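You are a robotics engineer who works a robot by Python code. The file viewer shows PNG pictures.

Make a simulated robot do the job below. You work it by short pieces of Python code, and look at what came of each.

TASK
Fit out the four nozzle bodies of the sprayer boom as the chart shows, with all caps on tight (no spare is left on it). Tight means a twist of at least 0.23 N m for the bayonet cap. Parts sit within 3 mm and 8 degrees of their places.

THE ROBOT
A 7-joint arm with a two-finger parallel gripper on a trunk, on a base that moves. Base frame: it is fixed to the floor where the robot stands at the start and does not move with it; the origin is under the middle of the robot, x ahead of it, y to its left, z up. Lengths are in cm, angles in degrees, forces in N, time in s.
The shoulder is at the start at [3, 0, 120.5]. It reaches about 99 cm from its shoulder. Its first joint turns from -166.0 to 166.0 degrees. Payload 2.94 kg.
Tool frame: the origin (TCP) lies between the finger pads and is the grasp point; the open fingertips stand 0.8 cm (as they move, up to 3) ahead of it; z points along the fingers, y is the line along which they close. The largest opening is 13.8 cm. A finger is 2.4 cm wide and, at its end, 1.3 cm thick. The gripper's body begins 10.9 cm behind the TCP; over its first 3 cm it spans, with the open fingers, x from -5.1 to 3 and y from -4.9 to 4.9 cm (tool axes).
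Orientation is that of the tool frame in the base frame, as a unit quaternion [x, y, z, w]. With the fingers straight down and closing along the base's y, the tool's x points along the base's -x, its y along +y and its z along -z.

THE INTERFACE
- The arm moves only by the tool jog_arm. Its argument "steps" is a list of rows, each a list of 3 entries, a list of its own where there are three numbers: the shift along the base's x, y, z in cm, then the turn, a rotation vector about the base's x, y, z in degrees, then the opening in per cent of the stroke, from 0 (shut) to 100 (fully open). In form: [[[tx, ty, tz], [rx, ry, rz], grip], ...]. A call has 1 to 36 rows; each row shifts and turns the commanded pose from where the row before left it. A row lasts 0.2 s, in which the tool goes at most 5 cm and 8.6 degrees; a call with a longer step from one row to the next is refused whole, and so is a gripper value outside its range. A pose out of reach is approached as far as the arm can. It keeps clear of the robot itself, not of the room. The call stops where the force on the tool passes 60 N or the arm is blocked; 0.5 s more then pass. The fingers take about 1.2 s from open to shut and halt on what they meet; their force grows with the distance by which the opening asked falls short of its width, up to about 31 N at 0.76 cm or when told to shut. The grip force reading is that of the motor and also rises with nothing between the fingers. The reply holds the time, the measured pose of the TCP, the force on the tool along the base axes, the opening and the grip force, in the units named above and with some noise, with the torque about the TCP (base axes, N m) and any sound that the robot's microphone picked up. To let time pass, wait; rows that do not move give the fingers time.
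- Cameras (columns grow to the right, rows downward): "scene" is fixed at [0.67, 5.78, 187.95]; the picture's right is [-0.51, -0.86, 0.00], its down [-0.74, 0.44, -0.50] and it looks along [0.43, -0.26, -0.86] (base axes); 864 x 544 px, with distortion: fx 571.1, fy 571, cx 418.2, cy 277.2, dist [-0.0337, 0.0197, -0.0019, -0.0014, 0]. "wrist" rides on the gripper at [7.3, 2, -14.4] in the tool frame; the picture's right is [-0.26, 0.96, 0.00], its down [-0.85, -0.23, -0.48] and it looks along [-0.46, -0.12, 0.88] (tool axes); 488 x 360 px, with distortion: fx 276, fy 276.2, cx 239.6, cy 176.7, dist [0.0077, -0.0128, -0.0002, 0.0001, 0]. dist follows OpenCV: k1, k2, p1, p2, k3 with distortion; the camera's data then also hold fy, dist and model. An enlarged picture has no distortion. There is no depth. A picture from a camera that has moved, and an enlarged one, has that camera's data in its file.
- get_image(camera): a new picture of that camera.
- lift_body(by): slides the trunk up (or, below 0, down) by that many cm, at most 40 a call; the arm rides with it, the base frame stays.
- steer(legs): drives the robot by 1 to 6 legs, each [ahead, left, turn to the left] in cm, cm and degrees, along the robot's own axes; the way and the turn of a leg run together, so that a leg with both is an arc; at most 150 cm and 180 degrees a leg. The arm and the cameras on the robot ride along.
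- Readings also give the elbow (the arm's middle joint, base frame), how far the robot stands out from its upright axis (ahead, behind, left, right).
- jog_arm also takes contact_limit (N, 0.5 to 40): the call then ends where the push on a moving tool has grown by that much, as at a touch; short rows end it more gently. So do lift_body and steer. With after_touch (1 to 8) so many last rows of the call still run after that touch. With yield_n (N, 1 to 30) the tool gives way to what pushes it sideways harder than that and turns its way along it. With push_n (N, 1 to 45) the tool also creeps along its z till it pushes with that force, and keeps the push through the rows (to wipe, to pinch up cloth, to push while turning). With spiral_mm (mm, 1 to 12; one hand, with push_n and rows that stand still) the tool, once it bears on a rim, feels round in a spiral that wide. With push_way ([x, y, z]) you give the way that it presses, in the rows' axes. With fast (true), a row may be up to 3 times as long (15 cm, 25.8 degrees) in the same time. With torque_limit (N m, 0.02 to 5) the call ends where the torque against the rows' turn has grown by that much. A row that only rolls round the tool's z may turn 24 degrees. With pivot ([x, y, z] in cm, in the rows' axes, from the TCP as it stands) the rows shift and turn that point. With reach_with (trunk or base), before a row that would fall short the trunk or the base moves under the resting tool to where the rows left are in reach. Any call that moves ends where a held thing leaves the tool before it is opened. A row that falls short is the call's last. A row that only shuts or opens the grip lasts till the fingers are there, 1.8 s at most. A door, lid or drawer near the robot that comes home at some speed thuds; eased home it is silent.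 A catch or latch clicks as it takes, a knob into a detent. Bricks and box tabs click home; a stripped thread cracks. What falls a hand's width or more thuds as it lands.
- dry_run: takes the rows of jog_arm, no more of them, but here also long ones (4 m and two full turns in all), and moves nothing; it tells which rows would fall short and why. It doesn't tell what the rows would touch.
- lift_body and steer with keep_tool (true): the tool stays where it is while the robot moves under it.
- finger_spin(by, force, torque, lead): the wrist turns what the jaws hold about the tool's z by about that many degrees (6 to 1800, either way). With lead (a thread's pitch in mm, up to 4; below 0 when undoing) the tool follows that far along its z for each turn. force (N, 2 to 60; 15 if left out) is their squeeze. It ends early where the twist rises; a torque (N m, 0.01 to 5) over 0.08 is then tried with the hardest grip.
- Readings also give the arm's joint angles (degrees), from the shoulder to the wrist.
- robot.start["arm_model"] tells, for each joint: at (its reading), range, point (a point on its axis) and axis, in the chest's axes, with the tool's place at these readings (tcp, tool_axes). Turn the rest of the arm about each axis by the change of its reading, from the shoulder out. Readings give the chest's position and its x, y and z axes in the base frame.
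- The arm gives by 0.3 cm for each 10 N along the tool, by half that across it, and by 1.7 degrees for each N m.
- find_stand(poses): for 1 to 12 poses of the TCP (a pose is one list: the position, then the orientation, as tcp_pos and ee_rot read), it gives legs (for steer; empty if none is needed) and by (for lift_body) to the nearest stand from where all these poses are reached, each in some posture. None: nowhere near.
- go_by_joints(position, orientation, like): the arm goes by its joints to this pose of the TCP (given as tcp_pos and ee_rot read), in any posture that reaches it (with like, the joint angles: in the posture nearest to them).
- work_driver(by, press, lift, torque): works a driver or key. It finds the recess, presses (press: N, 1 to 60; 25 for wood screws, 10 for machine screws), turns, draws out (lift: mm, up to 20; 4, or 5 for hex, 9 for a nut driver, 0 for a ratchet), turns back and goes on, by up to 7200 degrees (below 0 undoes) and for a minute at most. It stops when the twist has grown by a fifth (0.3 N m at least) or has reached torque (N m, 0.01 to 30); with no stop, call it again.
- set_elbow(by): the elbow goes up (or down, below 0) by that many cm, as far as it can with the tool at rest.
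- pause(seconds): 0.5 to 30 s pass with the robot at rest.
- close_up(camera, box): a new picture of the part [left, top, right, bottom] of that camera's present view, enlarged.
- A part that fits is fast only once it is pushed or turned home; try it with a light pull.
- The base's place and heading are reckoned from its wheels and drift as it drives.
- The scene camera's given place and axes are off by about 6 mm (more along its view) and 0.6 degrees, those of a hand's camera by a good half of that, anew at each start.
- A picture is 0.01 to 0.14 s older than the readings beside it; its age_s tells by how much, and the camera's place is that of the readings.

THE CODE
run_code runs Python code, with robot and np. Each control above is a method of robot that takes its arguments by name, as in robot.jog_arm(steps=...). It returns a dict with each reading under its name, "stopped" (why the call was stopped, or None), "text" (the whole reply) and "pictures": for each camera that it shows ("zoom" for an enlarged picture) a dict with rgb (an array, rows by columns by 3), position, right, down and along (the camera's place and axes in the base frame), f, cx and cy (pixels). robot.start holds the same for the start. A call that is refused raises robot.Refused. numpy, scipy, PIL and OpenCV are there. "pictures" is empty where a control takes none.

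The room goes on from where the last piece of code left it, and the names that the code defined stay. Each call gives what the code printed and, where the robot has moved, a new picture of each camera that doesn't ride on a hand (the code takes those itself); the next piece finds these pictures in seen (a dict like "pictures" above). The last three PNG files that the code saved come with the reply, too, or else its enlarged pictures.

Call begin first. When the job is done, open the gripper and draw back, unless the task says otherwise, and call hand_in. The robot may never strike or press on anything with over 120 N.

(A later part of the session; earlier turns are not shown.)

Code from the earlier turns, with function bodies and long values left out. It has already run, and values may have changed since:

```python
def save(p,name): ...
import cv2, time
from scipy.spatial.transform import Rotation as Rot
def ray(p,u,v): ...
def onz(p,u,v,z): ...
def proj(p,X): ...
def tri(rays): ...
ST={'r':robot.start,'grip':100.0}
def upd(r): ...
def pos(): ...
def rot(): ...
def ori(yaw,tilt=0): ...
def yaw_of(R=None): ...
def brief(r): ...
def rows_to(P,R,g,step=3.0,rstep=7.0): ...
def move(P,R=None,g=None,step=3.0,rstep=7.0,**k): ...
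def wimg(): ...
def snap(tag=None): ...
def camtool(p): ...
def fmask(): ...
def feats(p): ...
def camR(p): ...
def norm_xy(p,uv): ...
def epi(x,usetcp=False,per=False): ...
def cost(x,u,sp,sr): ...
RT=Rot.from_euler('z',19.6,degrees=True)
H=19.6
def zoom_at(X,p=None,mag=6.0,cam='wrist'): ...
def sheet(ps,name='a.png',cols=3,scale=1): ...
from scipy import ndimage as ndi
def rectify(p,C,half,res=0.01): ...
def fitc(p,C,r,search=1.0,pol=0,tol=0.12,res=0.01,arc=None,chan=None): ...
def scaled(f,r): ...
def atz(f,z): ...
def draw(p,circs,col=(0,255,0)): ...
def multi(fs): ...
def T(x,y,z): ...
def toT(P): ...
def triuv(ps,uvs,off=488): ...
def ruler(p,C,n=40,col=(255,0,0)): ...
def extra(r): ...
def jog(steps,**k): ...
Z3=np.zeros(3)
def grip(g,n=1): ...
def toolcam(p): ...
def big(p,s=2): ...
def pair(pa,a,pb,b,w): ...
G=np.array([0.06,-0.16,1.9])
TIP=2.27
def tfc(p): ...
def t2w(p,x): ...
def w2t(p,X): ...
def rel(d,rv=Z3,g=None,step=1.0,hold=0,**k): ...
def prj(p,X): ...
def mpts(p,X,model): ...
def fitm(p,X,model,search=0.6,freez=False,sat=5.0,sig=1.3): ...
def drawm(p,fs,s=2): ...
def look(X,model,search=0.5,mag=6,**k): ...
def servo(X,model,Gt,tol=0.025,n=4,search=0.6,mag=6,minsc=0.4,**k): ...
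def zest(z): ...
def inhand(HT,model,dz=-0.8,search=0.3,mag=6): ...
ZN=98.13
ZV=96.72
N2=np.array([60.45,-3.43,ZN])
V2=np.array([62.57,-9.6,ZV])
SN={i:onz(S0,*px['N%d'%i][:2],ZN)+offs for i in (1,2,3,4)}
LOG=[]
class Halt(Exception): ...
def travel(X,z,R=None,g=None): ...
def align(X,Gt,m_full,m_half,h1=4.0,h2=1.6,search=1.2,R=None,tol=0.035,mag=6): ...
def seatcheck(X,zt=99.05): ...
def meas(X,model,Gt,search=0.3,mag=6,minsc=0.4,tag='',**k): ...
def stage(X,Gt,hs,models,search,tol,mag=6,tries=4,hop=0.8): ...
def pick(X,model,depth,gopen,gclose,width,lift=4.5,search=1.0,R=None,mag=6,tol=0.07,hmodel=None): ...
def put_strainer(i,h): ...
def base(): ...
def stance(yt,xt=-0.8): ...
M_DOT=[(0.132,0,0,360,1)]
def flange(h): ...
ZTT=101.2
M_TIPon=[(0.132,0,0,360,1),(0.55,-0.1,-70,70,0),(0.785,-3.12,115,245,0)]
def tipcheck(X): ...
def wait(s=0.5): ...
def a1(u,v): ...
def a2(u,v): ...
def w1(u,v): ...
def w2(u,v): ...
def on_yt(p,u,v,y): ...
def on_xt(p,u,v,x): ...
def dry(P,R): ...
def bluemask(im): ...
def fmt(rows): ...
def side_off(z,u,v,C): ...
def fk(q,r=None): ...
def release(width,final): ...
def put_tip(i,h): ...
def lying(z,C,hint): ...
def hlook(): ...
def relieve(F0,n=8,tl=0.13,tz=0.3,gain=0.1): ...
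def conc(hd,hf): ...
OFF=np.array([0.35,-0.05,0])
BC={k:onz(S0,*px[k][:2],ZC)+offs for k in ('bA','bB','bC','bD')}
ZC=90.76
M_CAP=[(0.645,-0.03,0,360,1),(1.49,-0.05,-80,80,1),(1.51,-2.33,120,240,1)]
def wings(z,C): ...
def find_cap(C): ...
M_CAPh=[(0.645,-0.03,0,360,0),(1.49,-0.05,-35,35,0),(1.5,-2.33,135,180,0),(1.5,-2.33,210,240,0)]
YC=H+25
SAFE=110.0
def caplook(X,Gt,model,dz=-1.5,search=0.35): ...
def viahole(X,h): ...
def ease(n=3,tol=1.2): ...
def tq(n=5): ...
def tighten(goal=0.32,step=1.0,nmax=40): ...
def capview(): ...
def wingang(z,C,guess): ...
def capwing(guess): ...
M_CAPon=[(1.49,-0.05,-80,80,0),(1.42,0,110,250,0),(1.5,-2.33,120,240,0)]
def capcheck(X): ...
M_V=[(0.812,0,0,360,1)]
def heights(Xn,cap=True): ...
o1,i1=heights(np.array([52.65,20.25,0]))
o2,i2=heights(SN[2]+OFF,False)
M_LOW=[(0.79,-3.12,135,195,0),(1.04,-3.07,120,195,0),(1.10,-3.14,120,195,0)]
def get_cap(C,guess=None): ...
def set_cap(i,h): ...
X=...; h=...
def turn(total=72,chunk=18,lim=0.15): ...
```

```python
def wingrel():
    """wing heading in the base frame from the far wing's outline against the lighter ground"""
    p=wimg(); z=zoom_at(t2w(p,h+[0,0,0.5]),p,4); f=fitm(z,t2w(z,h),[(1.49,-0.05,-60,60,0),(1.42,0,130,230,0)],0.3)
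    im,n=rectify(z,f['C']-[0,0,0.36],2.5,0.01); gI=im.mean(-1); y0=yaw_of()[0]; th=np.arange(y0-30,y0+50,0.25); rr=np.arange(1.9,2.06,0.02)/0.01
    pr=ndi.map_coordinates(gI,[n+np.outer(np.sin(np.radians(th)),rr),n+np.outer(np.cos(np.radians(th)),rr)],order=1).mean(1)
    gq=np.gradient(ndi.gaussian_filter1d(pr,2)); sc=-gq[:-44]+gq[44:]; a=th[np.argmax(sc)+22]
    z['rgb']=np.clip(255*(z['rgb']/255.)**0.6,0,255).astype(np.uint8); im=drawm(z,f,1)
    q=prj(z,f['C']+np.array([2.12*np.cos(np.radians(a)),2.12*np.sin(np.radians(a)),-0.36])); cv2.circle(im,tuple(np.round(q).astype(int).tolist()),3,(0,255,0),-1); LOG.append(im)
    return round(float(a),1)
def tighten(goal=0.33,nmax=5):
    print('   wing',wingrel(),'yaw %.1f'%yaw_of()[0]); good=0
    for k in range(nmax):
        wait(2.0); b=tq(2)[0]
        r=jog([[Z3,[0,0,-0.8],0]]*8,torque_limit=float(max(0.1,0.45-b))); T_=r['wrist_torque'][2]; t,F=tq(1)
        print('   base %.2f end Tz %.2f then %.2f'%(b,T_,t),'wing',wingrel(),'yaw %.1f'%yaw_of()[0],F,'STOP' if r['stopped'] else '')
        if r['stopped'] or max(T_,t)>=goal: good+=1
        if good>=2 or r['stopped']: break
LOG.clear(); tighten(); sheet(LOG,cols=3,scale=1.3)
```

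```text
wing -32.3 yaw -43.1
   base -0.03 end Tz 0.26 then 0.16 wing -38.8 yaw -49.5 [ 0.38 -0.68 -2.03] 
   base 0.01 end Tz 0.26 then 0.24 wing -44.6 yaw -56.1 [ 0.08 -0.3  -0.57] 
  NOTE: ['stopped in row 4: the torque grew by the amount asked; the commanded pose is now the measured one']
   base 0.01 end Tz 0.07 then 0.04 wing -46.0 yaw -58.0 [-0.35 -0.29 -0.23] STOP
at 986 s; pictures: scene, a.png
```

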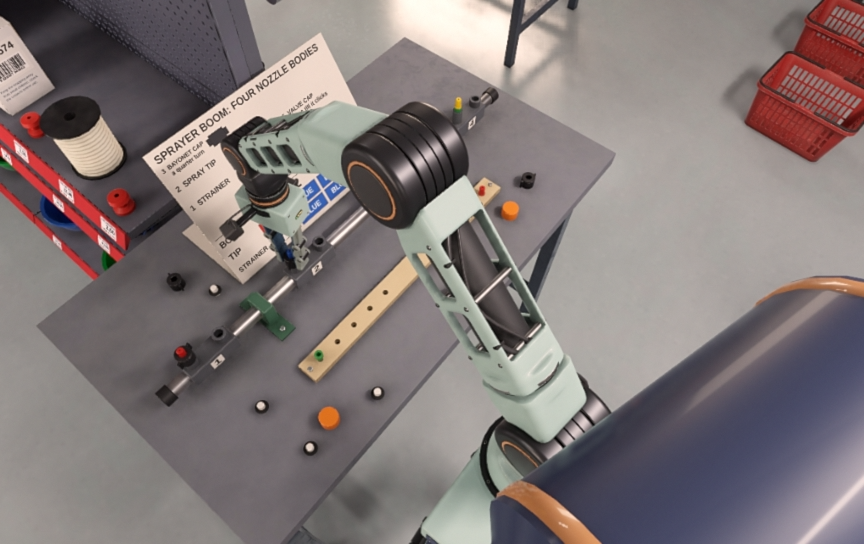

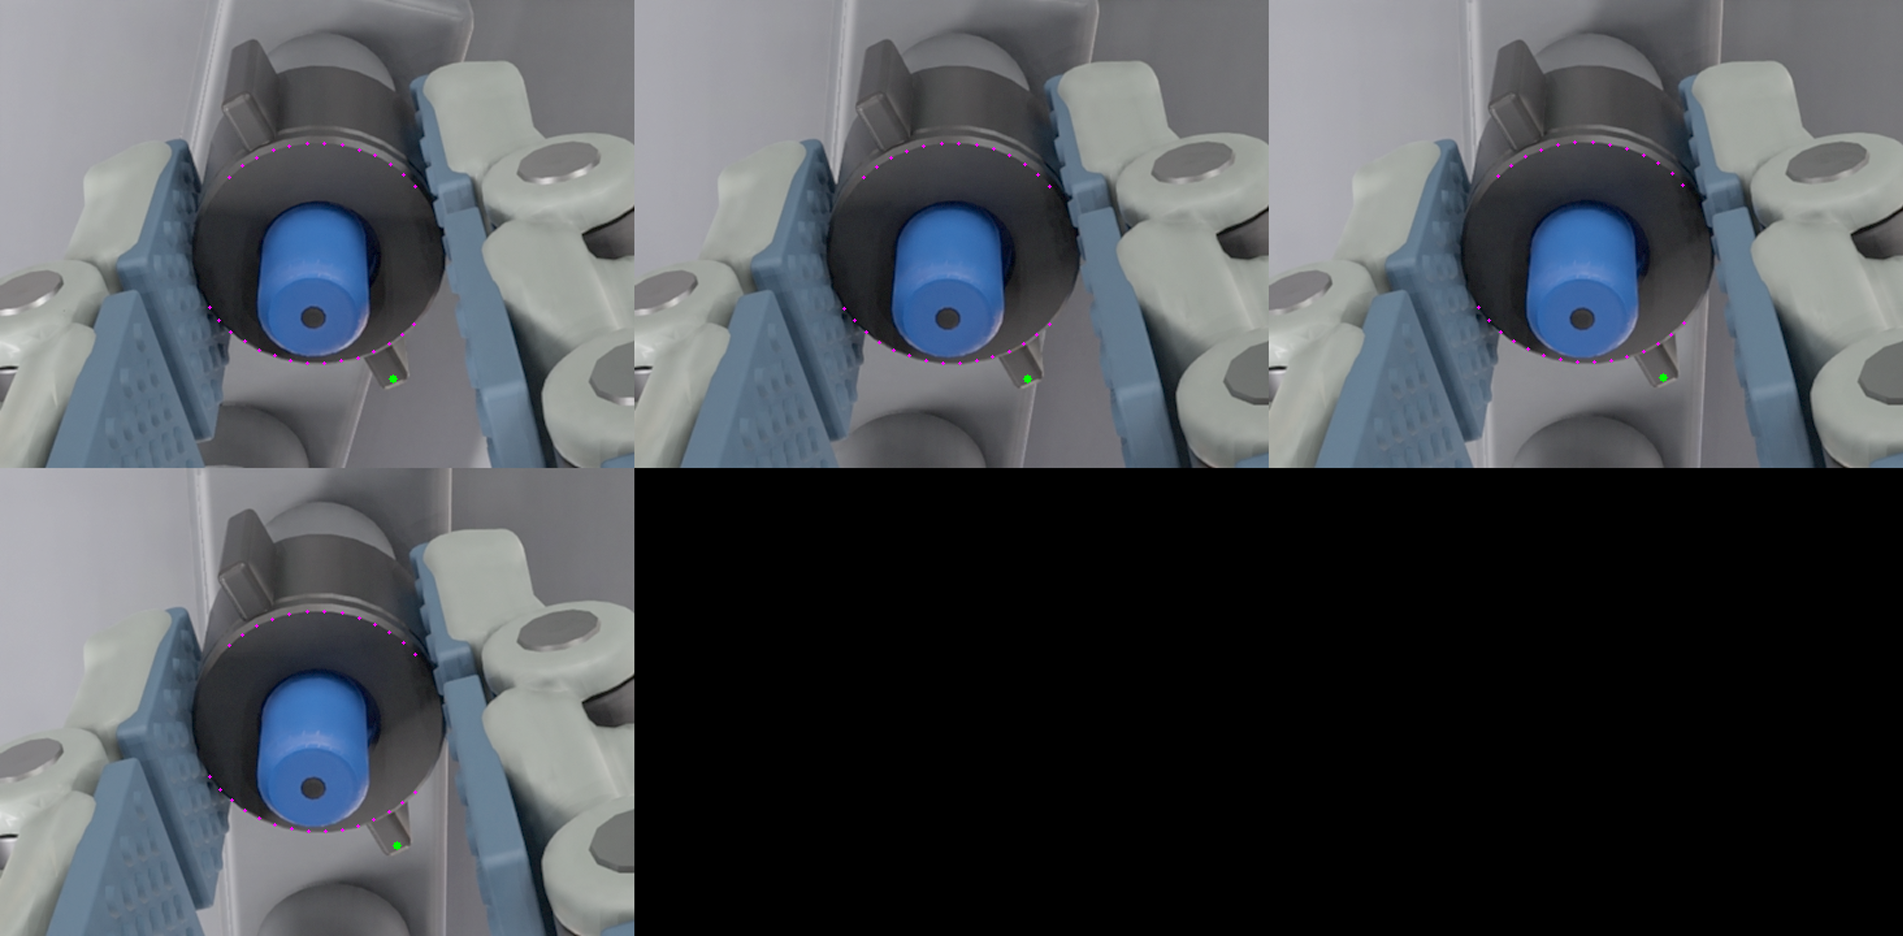

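```python
def confirm(nmax=5,step=0.6,goal=0.34):
    w0=wingrel(); out=[]
    for k in range(nmax):
        r=jog([[Z3,[0,0,-step],0]]); T_=r['wrist_torque'][2]; out.append(T_)
        if T_>=goal: break
    t,F=tq(1); print('   confirm',out,'then %.2f'%t,'wing',w0,'->',wingrel(),'yaw %.1f'%yaw_of()[0]); return max(out)
LOG.clear(); confirm(); confirm()
```

```text
confirm [0.26, 0.5] then 0.48 wing -46.0 -> -46.2 yaw -59.2
   confirm [0.49] then 0.43 wing -46.2 -> -46.3 yaw -60.0
at 988 s; pictures: scene, 1625_zoom.png, 1627_zoom.png, 1631_zoom.png
```

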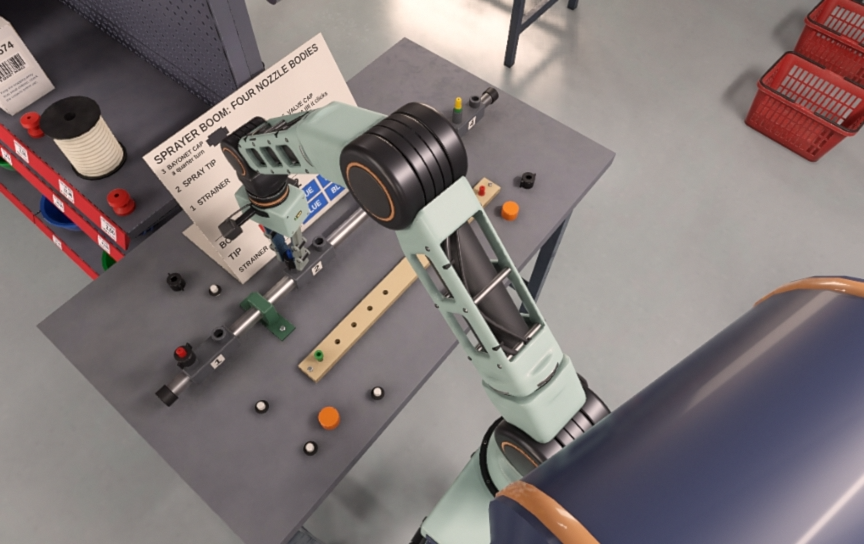

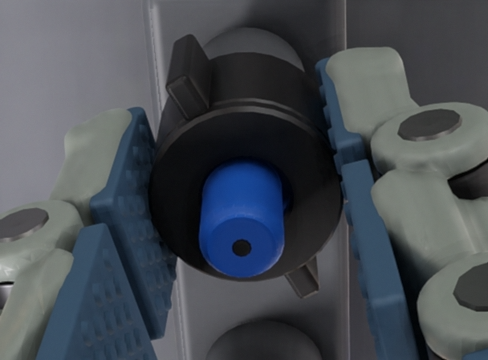

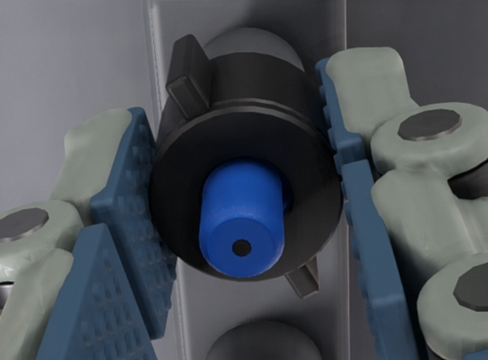

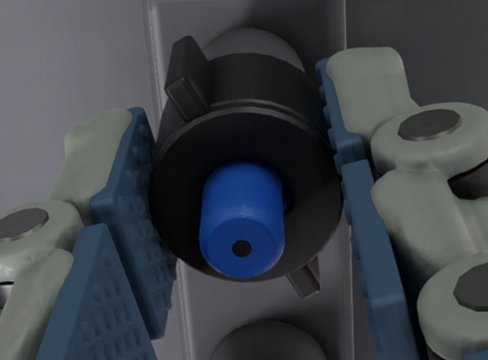

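```python
def let_cap(X):
    wait(3); t=tq(2)[0]
    if t>0.1: jog([[Z3,[0,0,min(0.6,t*2)],0]])
    z0=pos()[2]; r=rel([0,0,0.5],step=0.05,contact_limit=4); print('   pull: stopped',bool(r['stopped']),'rise %.2f'%(pos()[2]-z0))
    grip(38); wait(); rel([0,0,5],step=1.0); move(pos(),ori(H)); return capcheck(X)
a_=let_cap(X); sheet([a_],cols=1,scale=2)
travel(T(45,-15,0),112)
b,hd=base(); d=Rot.from_euler('z',H-hd,degrees=True).apply([b[0]-b[0],-11-b[1],0])
r=upd(robot.steer(legs=[[float(d[0]),float(d[1]),0]])); b,hd=base(); print(b,extra(r))
r=upd(robot.steer(legs=[[float(3.8-b[0]),0,0]])); print(base(),extra(r),r['stopped']); r=wait(1); print(r['text'])
```

```text
NOTE: ["stopped in row 5: the force on the tool changed by as much as was asked; the commanded pose now lies on the row's line, as far along as the tool got"]
   pull: stopped True rise 0.00
  tip stands out of the cap by 1.31 sideways 0.03 sc 0.99 0.57
[ -0.836 -11.559] []
(array([  3.546, -11.623]), 19.3) [] None
time_s: 1005.4
tcp_pos: [49.87, 8.86, 112.17]
ee_rot: [-0.173, 0.985, 0.002, -0.001]
contact_force: [-0.3, -0.3, 0.0]
mean force: [0.25, 0.27, 0.21]
wrist_torque: [-0.04, -0.04, 0.03]
opening: 5.24
grip_force: 0.0
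joint angles: [17.4, 15.0, 25.1, 107.4, -7.1, 59.2, 10.0]
elbow: [22.36, -6.77, 154.18]
trunk travel left (down, up): [-42.3, 3.0]
robot x, y, heading: [7.26, -9.75, 19.3]
stands out: [51.6, 28.3, 28.3, 28.3]
chest position: [7.03, -9.72, 120.37]
chest axes: [[0.943, 0.3327, 0.0], [-0.3327, 0.943, 0.0], [0.0, 0.0, 1.0]]
at 1005 s; pictures: scene, a.png
```

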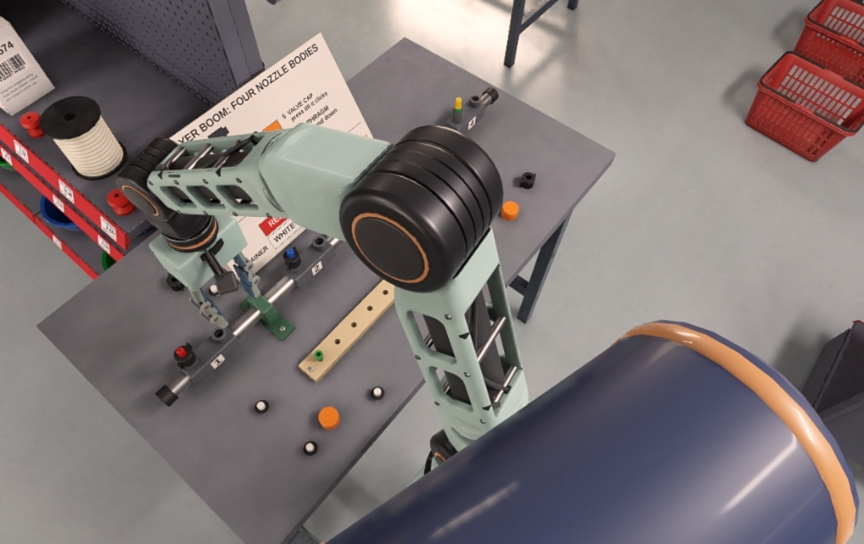

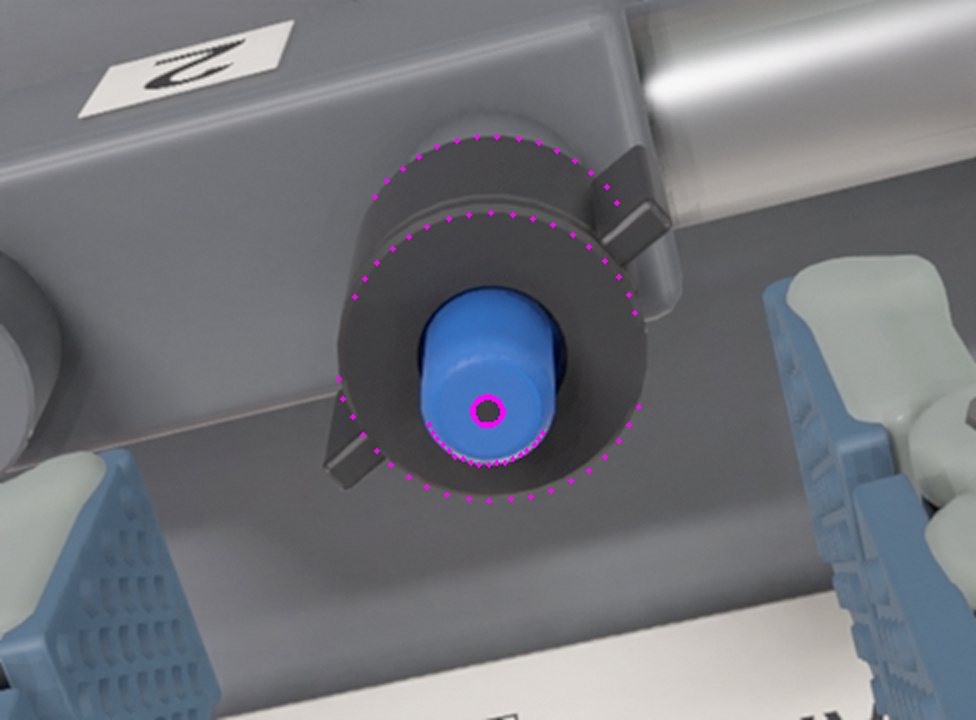

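```python
Cb=BC['bB']+OFF
r=move(T(64,-5,110),ori(H),g=36); r=move(T(72,-5,104),ori(H),step=2); print(brief(r),r['joint angles'])
p=snap(); z,f=look(Cb,M_CAP,2.0,mag=3.3); print(toT(f['C']),f['score'])
zs=zoom_at(Cb+[0,-2,8],robot.get_image(camera='scene')['pictures']['scene'],3,'scene'); save(zs,'b.png')
sheet([big(p),drawm(z,f,2)],cols=2)
```

```text
t 1008.3 pos [ 69.21  19.16 103.94] ypr [19.56 -0.17 -0.32] F [-0.1, 0.5, 0.0] T [0.03, -0.02, 0.0] open 5.00 gf 0.2 stop None [2.6, 55.5, 19.1, 53.2, -16.6, 73.6, 13.3]
[75.242 -8.177 90.76 ] 0.9077611286587792
at 1009 s; pictures: scene, b.png, a.png
```

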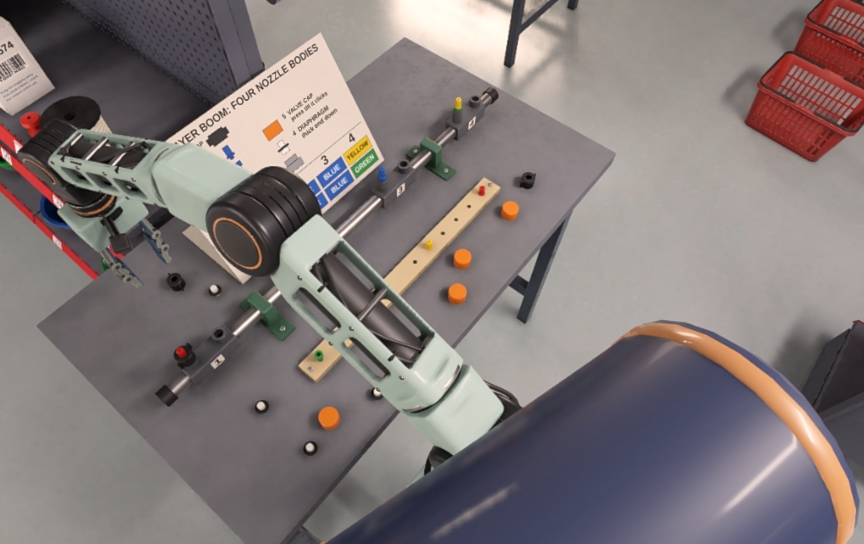

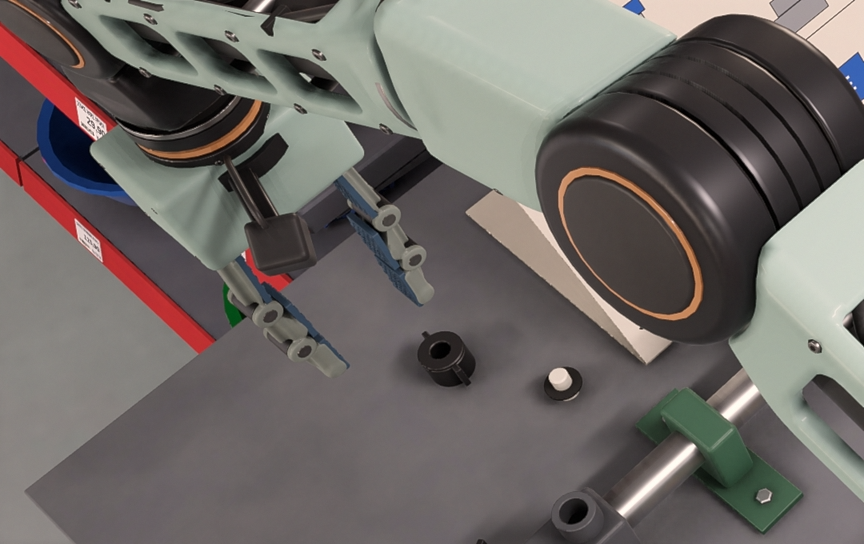

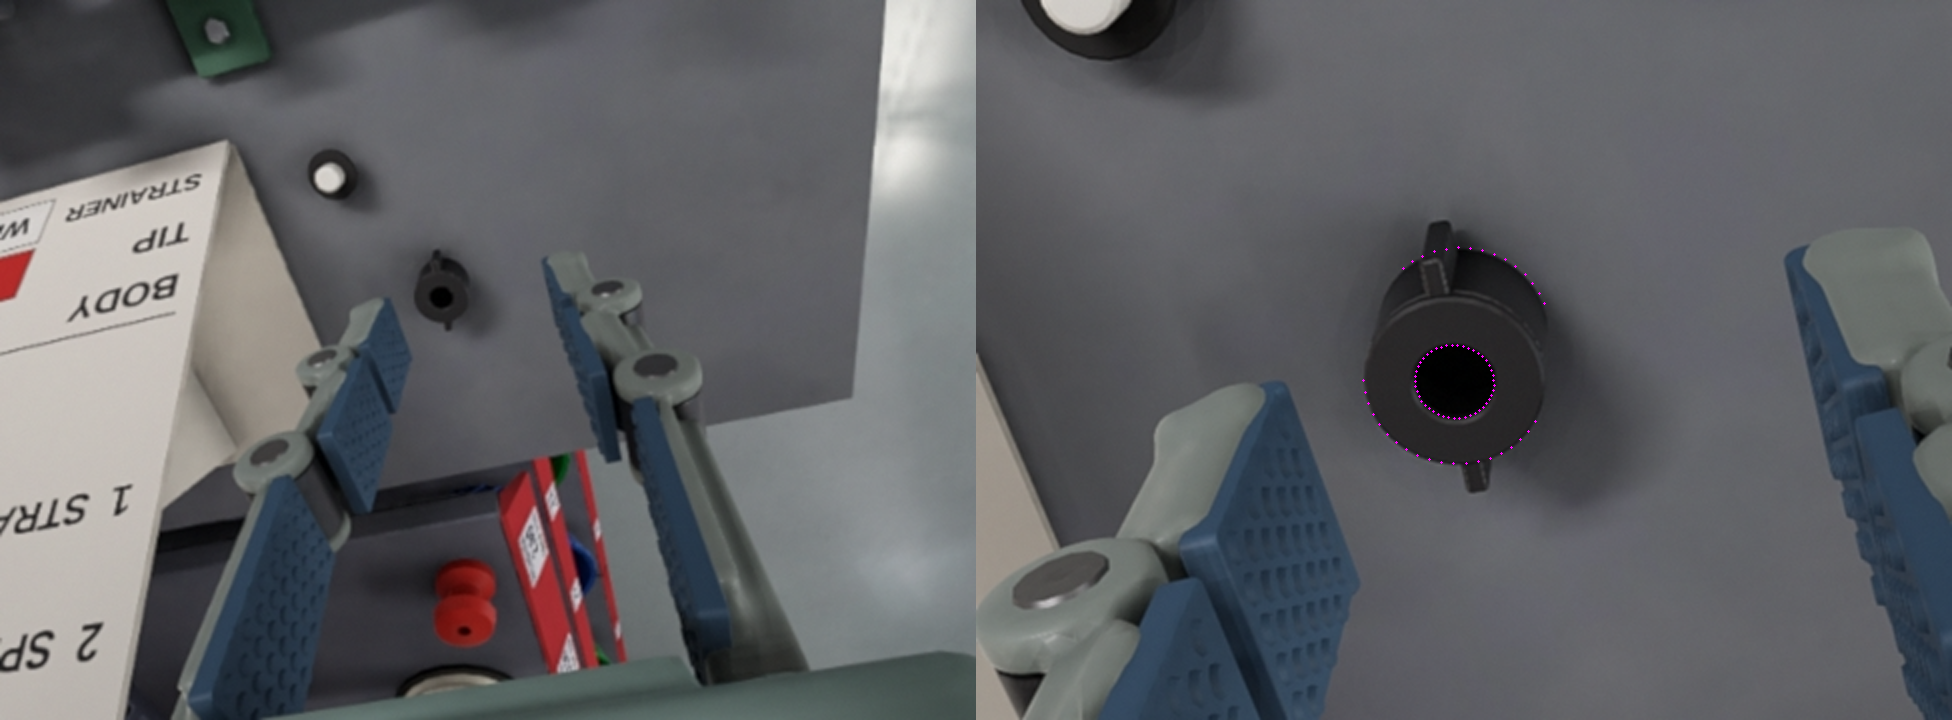

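```python
def pick_here(X,model,depth,gopen,gclose,width,lift=4.5,search=1.0,mag=6,tol=0.07,hmodel=None):
    X=np.array(X,float); LOG.clear(); Gp=np.r_[G[:2],TIP]
    X,z,f=stage(X,Gp,[2.0,0.6,-depth],[model]*3,search,tol,mag)
    h0=w2t(z,t2w(z,Gp)+f['d'])
    grip((width+0.5)/13.8*100); grip(gclose); r=wait(); print('  gripped',brief(r))
    if abs(r['opening']-width)>0.25: raise Halt('width')
    rel([0,0,1.0],step=0.25); r=rel([0,0,lift-1.0],step=0.7); wait()
    z,f,h=inhand(h0,hmodel or model,mag=mag); LOG.append(drawm(z,f,1)); print('  before',h0,'in hand',h,'sc %.2f'%f['score'],'open',r['opening'])
    return h
Cc=f['C']
r=move([Cc[0],Cc[1]+0.15,ZC+TIP+2.0],ori(H-2),step=0.6,contact_limit=3); print(brief(r),r['joint angles'])
try:
    if r['stopped']: raise Halt('met')
    h=pick_here(Cc,M_CAP,1.6,36,15,3.0,lift=3.0,hmodel=M_CAPh,tol=0.09,search=0.7,mag=4)
    r=move(T(70,-5,104),ori(H),step=1.5); r=move(T(62,-5,112),ori(H),step=2)
finally: sheet(LOG,cols=3)
```

```text
t 1013.1 pos [73.5  17.73 95.02] ypr [17.36 -0.11  0.02] F [0.1, 0.3, -0.2] T [-0.02, 0.01, 0.01] open 5.00 gf 0.0 stop None [2.9, 68.6, 17.2, 41.8, -16.8, 71.0, 11.1]
   h2.0 X [73.586 17.387 90.76 ] sc 0.91 d [ 0.096 -0.206 -2.059]
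   h0.6 X [73.575 17.484 90.76 ] sc 0.88 d [-0.036 -0.009 -0.565]
   h-1.6 X [73.569 17.344 90.76 ] sc 0.84 d [-0.001  0.074  1.566]
  gripped t 1019.1 pos [73.61 17.45 91.43] ypr [17.36 -0.21  0.15] F [1.0, 0.5, 0.3] T [0.02, 0.01, -0.01] open 2.96 gf 30.3 stop None
  before [ 0.033 -0.084  0.704] in hand [ 0.039 -0.178  0.704] sc 0.85 open 2.96
at 1025 s; pictures: scene, a.png
```

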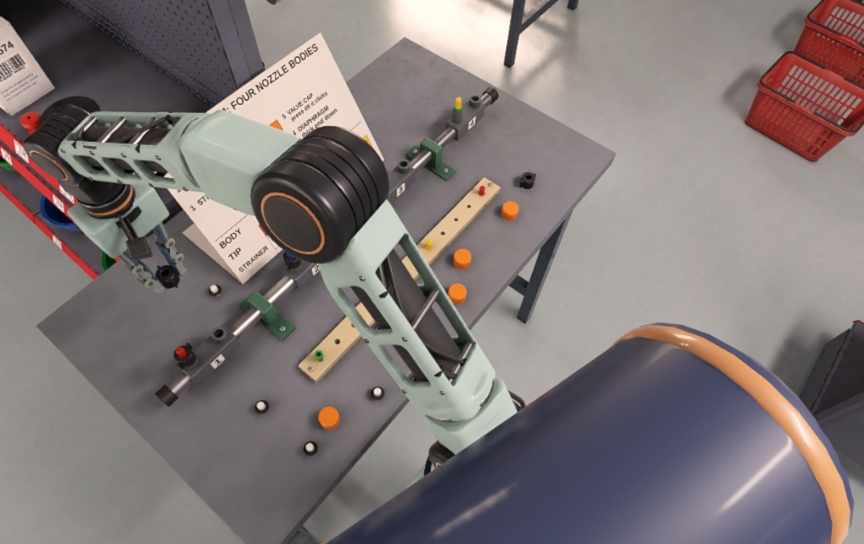

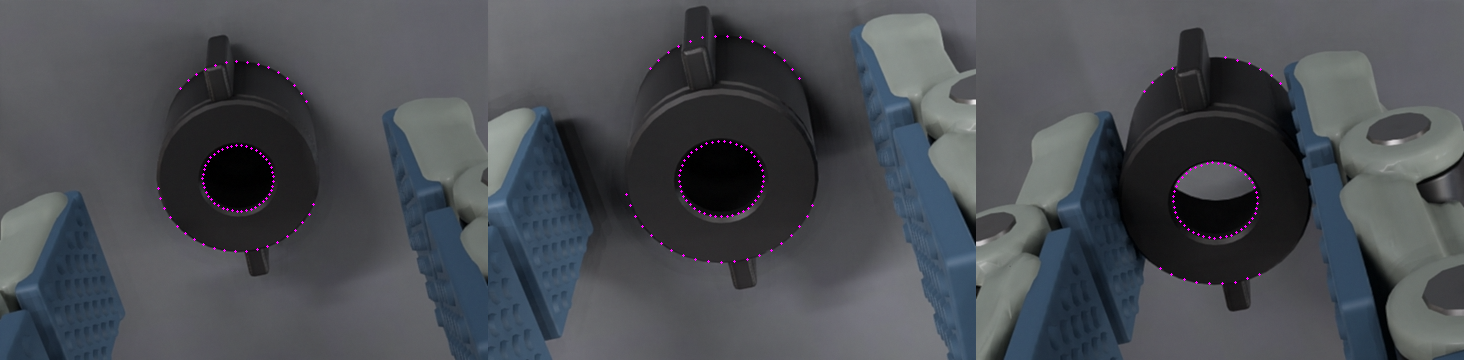

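```python
travel(T(48,-15,0),112)
r=upd(robot.steer(legs=[[-4.4,0,0]])); print(base(),extra(r))
stance(-50); YC=H+30; OFF=np.array([0.,0.3,0]); LOG.clear()
try:
    X,top=set_cap(3,h); print(X-SN[3])
finally: sheet(LOG,cols=4)
```

```text
(array([ -1.2  , -11.419]), 19.4) []
  base (array([ -0.152, -49.465]), 19.5) [] t 1033.1 pos [ 57.28 -37.28 110.  ] ypr [19.92 -0.09  0.13] F [0.4, 0.2, -0.1] T [-0.03, 0.0, 0.01] open 2.96 gf 30.4 stop None
   X [ 68.582 -26.64  101.2  ] sc 0.96 d [-0.168  0.068 -6.915]
   X [ 68.593 -26.709 101.2  ] sc 0.71 d [ 0.09   0.064 -4.087]
   X [ 68.538 -26.676 101.2  ] sc 0.74 d [-0.015 -0.011 -0.968]
   X [ 68.536 -26.744 101.2  ] sc 0.77 d [0.01  0.035 0.37 ]
   dot sc 1.00 [(np.float64(0.003), 1.0), (np.float64(-0.008), 1.0)] [-0.023  0.078 -0.65 ]
   dot sc 1.00 [(np.float64(-0.0), 1.0), (np.float64(-0.012), 0.96)] [-0.039 -0.059  0.268]
  NOTE: ["stopped in row 14: the force on the tool changed by as much as was asked; the commanded pose now lies on the row's line, as far along as the tool got"]
   cap top 100.17 [ 68.45 -26.49 100.94] [-0.03, -0.43, -0.04]
   F [-0.03  0.09  0.34]
  NOTE: ["stopped in row 7: the force on the tool changed by as much as was asked; the commanded pose now lies on the row's line, as far along as the tool got"]
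   cap top 100.17 [-0.31, -0.46, 0.17]
[-0.004  0.326  3.07 ]
at 1056 s; pictures: scene, a.png
```

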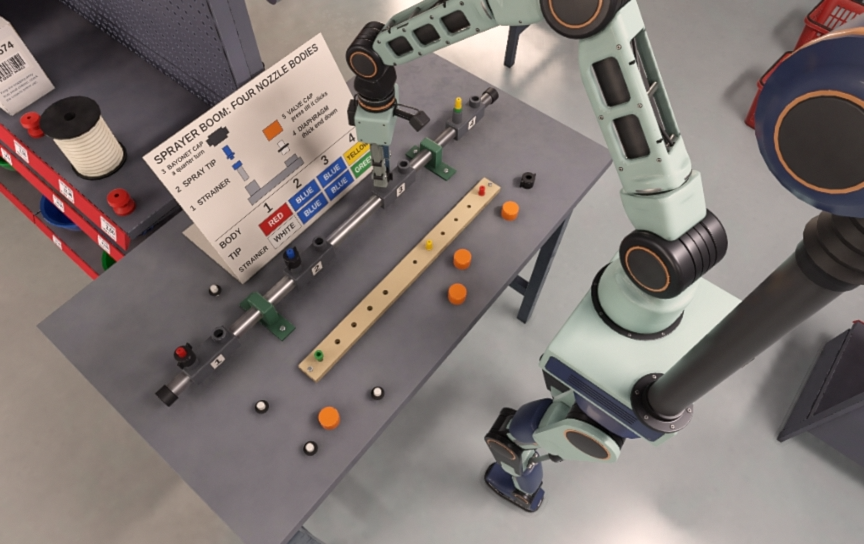

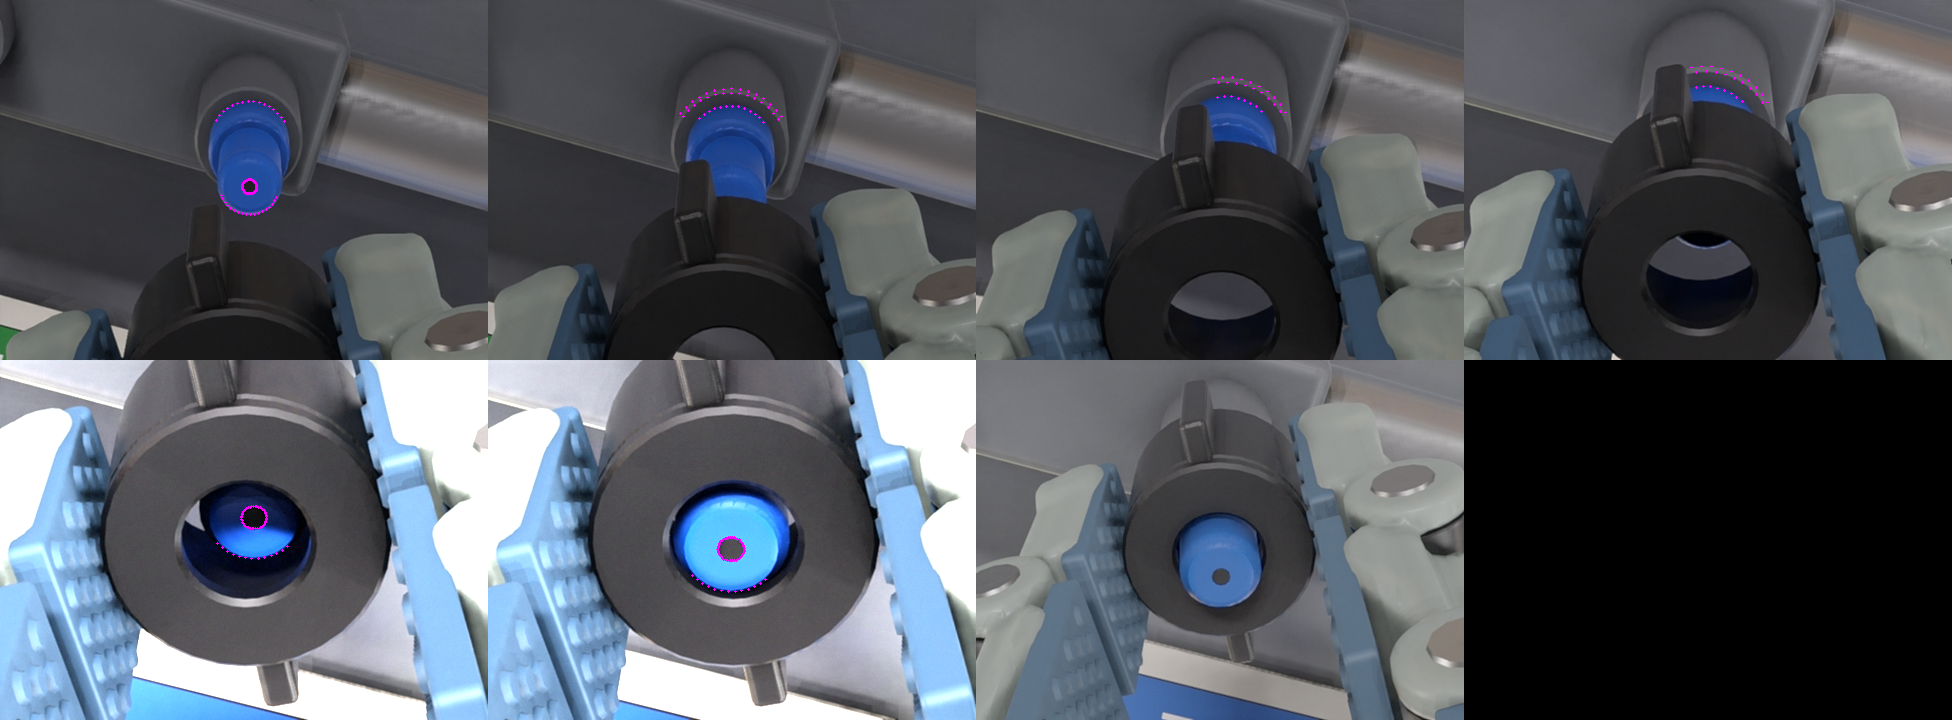

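```python
LOG.clear(); grip(0); print(wingrel())
r=jog([[Z3,Z3,0]]*8,push_n=4); print(brief(r))
turn(108)
tighten(); sheet(LOG,cols=4)
```

```text
42.4
t 1058.0 pos [ 68.44 -26.49 100.93] ypr [49.44 -0.46  0.09] F [0.1, -0.7, 4.1] T [0.02, 0.01, -0.03] open 2.96 gf 30.2 stop None
    [ 68.54 -26.59 100.25] yaw 31.8 T [-0.01, 0.02, 0.03] Tz 0.050 [3.185 0.825 2.345] 2.96
    [ 68.53 -26.58 100.21] yaw 13.8 T [0.05, 0.03, 0.0] Tz 0.055 [ 3.035 -0.045  4.07 ] 2.96
    [ 68.72 -26.53 100.29] yaw -4.2 T [-0.13, -0.09, 0.01] Tz -0.005 [ 2.065 -0.485  4.16 ] 2.96
    [ 68.73 -26.54 100.24] yaw -22.4 T [-0.15, -0.11, -0.02] Tz 0.035 [3.27  0.665 3.87 ] 2.96
    [ 68.67 -26.57 100.16] yaw -40.2 T [-0.06, 0.06, 0.16] Tz 0.130 [3.195 1.26  2.1  ] 2.96
  NOTE: ['stopped in row 12: the torque grew by the amount asked; the commanded pose is now the measured one']
    [ 68.63 -26.45 100.1 ] yaw -55.9 T [0.04, -0.03, -0.2] Tz -0.195 [-0.07  0.28  0.  ] 2.96
   wing -59.2 yaw -55.9
   base -0.20 end Tz 0.36 then 0.32 wing -60.5 yaw -62.3 [ 0.36 -0.12  0.14] 
   base 0.22 end Tz 0.28 then 0.28 wing -60.6 yaw -68.8 [-1.92  1.8   0.24] 
  NOTE: ['stopped in row 6: the torque grew by the amount asked; the commanded pose is now the measured one']
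   base 0.21 end Tz 0.20 then 0.02 wing -60.8 yaw -72.3 [0.11 0.12 0.35] STOP
at 1101 s; pictures: scene, a.png
```

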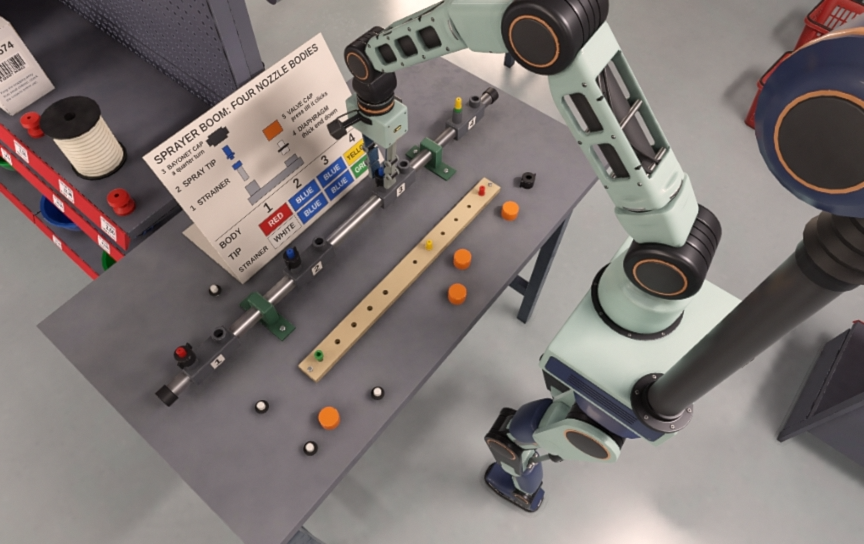

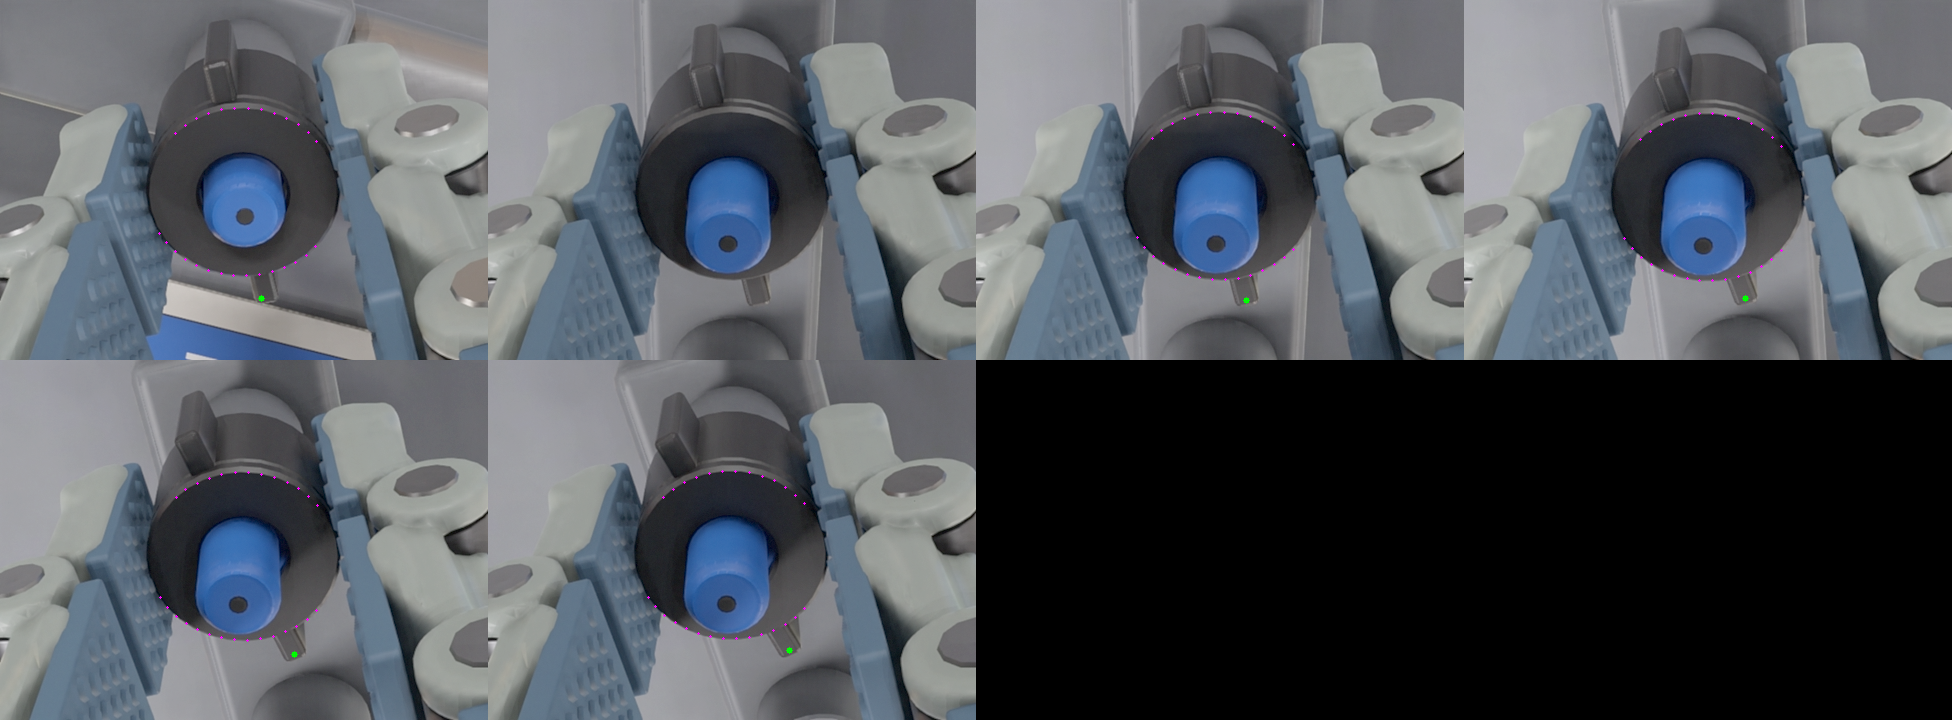

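```python
print(wingrel()); a_=let_cap(X)
Cd=BC['bD']+OFF; travel(Cd,101,g=45); wait(); z,f=look(Cd,M_CAP,2.0,mag=3.3); print(toT(f['C']),f['score'],wings(z,f['C']))
sheet([a_,drawm(z,f,1)],cols=2,scale=2)
```

```text
-60.8
  NOTE: ["stopped in row 5: the force on the tool changed by as much as was asked; the commanded pose now lies on the row's line, as far along as the tool got"]
   pull: stopped True rise 0.00
  tip stands out of the cap by 1.29 sideways -0.01 sc 0.99 0.52
[ 35.013 -72.492  90.76 ] 0.8965242597768197 (87.0, 26.03610610961914)
at 1118 s; pictures: scene, a.png
```

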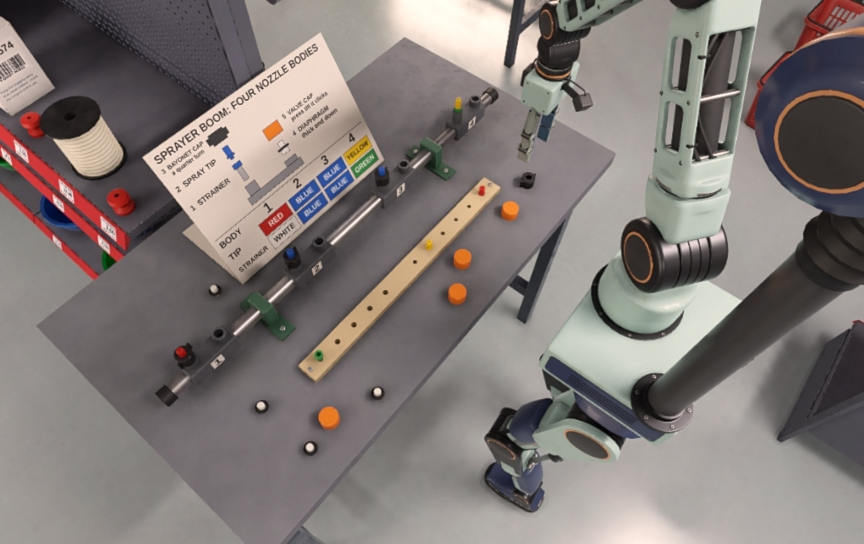

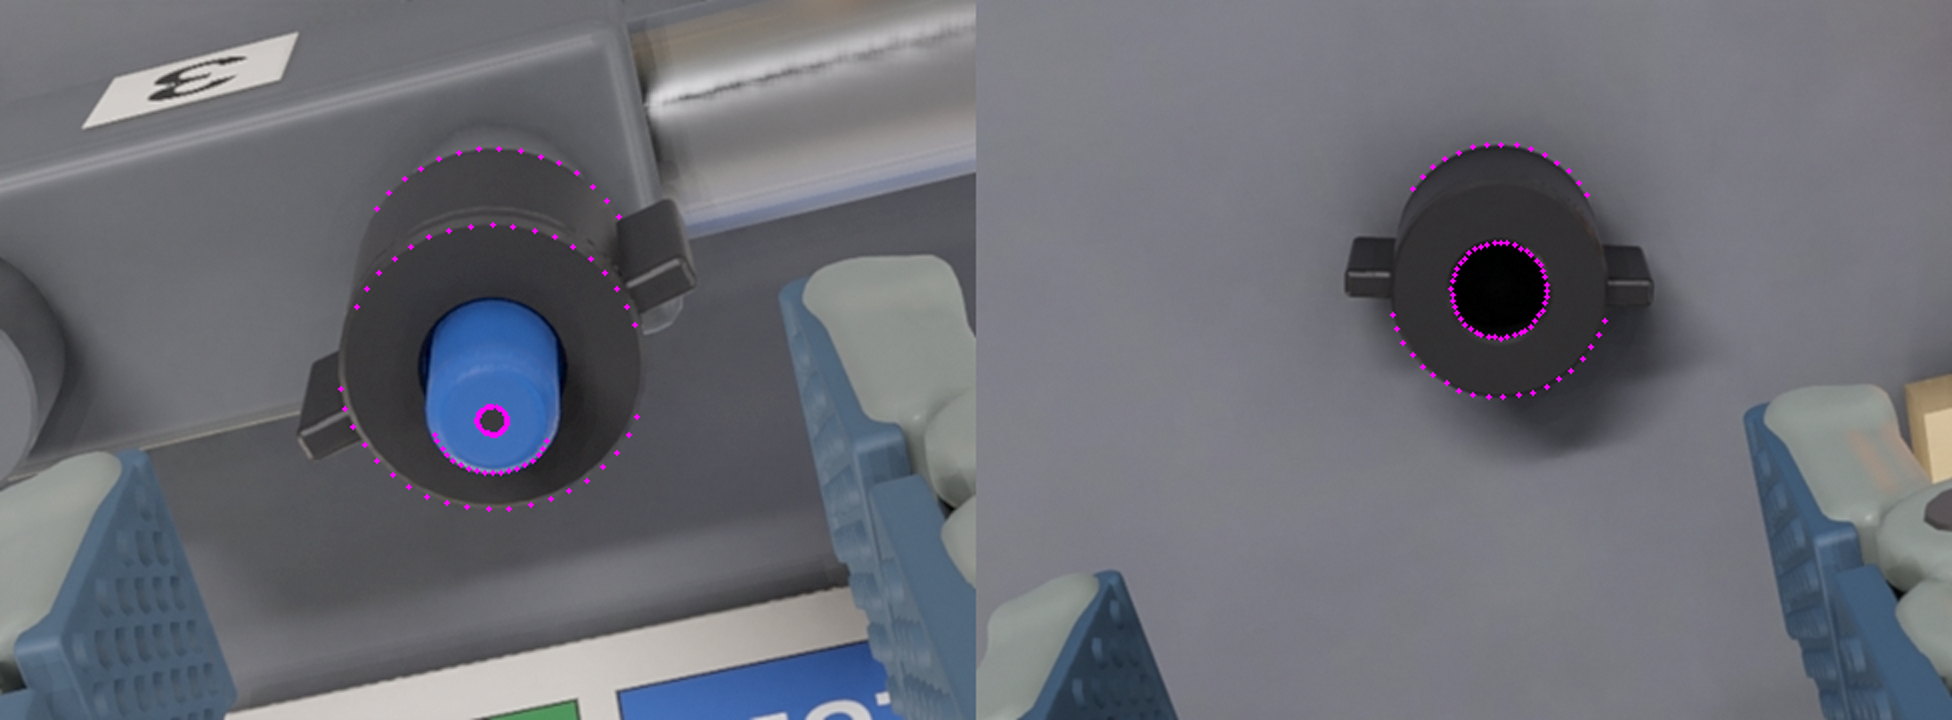

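```python
YC=H+27
try:
    h=pick(f['C']-OFF,M_CAP,1.6,36,15,3.0,lift=3.0,hmodel=M_CAPh,tol=0.08,search=0.8,R=ori(91),mag=4)
    X,top=set_cap(4,h); print(X-SN[4])
finally: sheet(LOG,cols=4)
```

```text
h2.0 X [ 57.525 -56.531  90.76 ] sc 0.85 d [ 0.05   0.062 -1.731]
   h0.6 X [ 57.632 -56.439  90.76 ] sc 0.85 d [ 0.037  0.078 -0.647]
   h-1.6 X [ 57.484 -56.404  90.76 ] sc 0.85 d [0.025 0.123 1.465]
   again X [ 57.487 -56.398  90.76 ] sc 0.85 d [0.02  0.11  1.471]
   again X [ 57.482 -56.451  90.76 ] sc 0.85 d [-0.007  0.02   1.525]
  gripped t 1135.0 pos [ 57.29 -56.49  91.58] ypr [91.46 -0.24  0.08] F [-0.2, -0.4, 0.1] T [-0.02, 0.0, 0.02] open 2.95 gf 26.3 stop None
  before [ 0.037 -0.158  0.745] in hand [ 0.039 -0.188  0.745] sc 0.72 open 2.95
   X [ 76.464 -50.298 101.2  ] sc 0.93 d [-0.208  0.081 -6.958]
   X [ 76.489 -50.434 101.2  ] sc 0.71 d [-0.173 -0.038 -3.884]
   X [ 76.517 -50.551 101.2  ] sc 0.76 d [ 0.06   0.059 -1.106]
   X [ 76.536 -50.426 101.2  ] sc 0.74 d [-0.005 -0.012  0.525]
   dot sc 1.00 [(np.float64(0.0), 1.0), (np.float64(-0.005), 1.0)] [ 0.005  0.038 -0.735]
   dot sc 1.00 [(np.float64(-0.004), 1.0), (np.float64(-0.01), 1.0)] [-0.059 -0.044  0.261]
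  NOTE: ["stopped in row 14: the force on the tool changed by as much as was asked; the commanded pose now lies on the row's line, as far along as the tool got"]
   cap top 100.16 [ 76.38 -50.31 100.98] [0.06, -0.06, 0.1]
   F [-0.25  0.    0.5 ]
  NOTE: ["stopped in row 7: the force on the tool changed by as much as was asked; the commanded pose now lies on the row's line, as far along as the tool got"]
   cap top 100.12 [0.13, 0.34, 0.31]
[-0.164  0.329  3.07 ]
at 1162 s; pictures: scene, a.png
```

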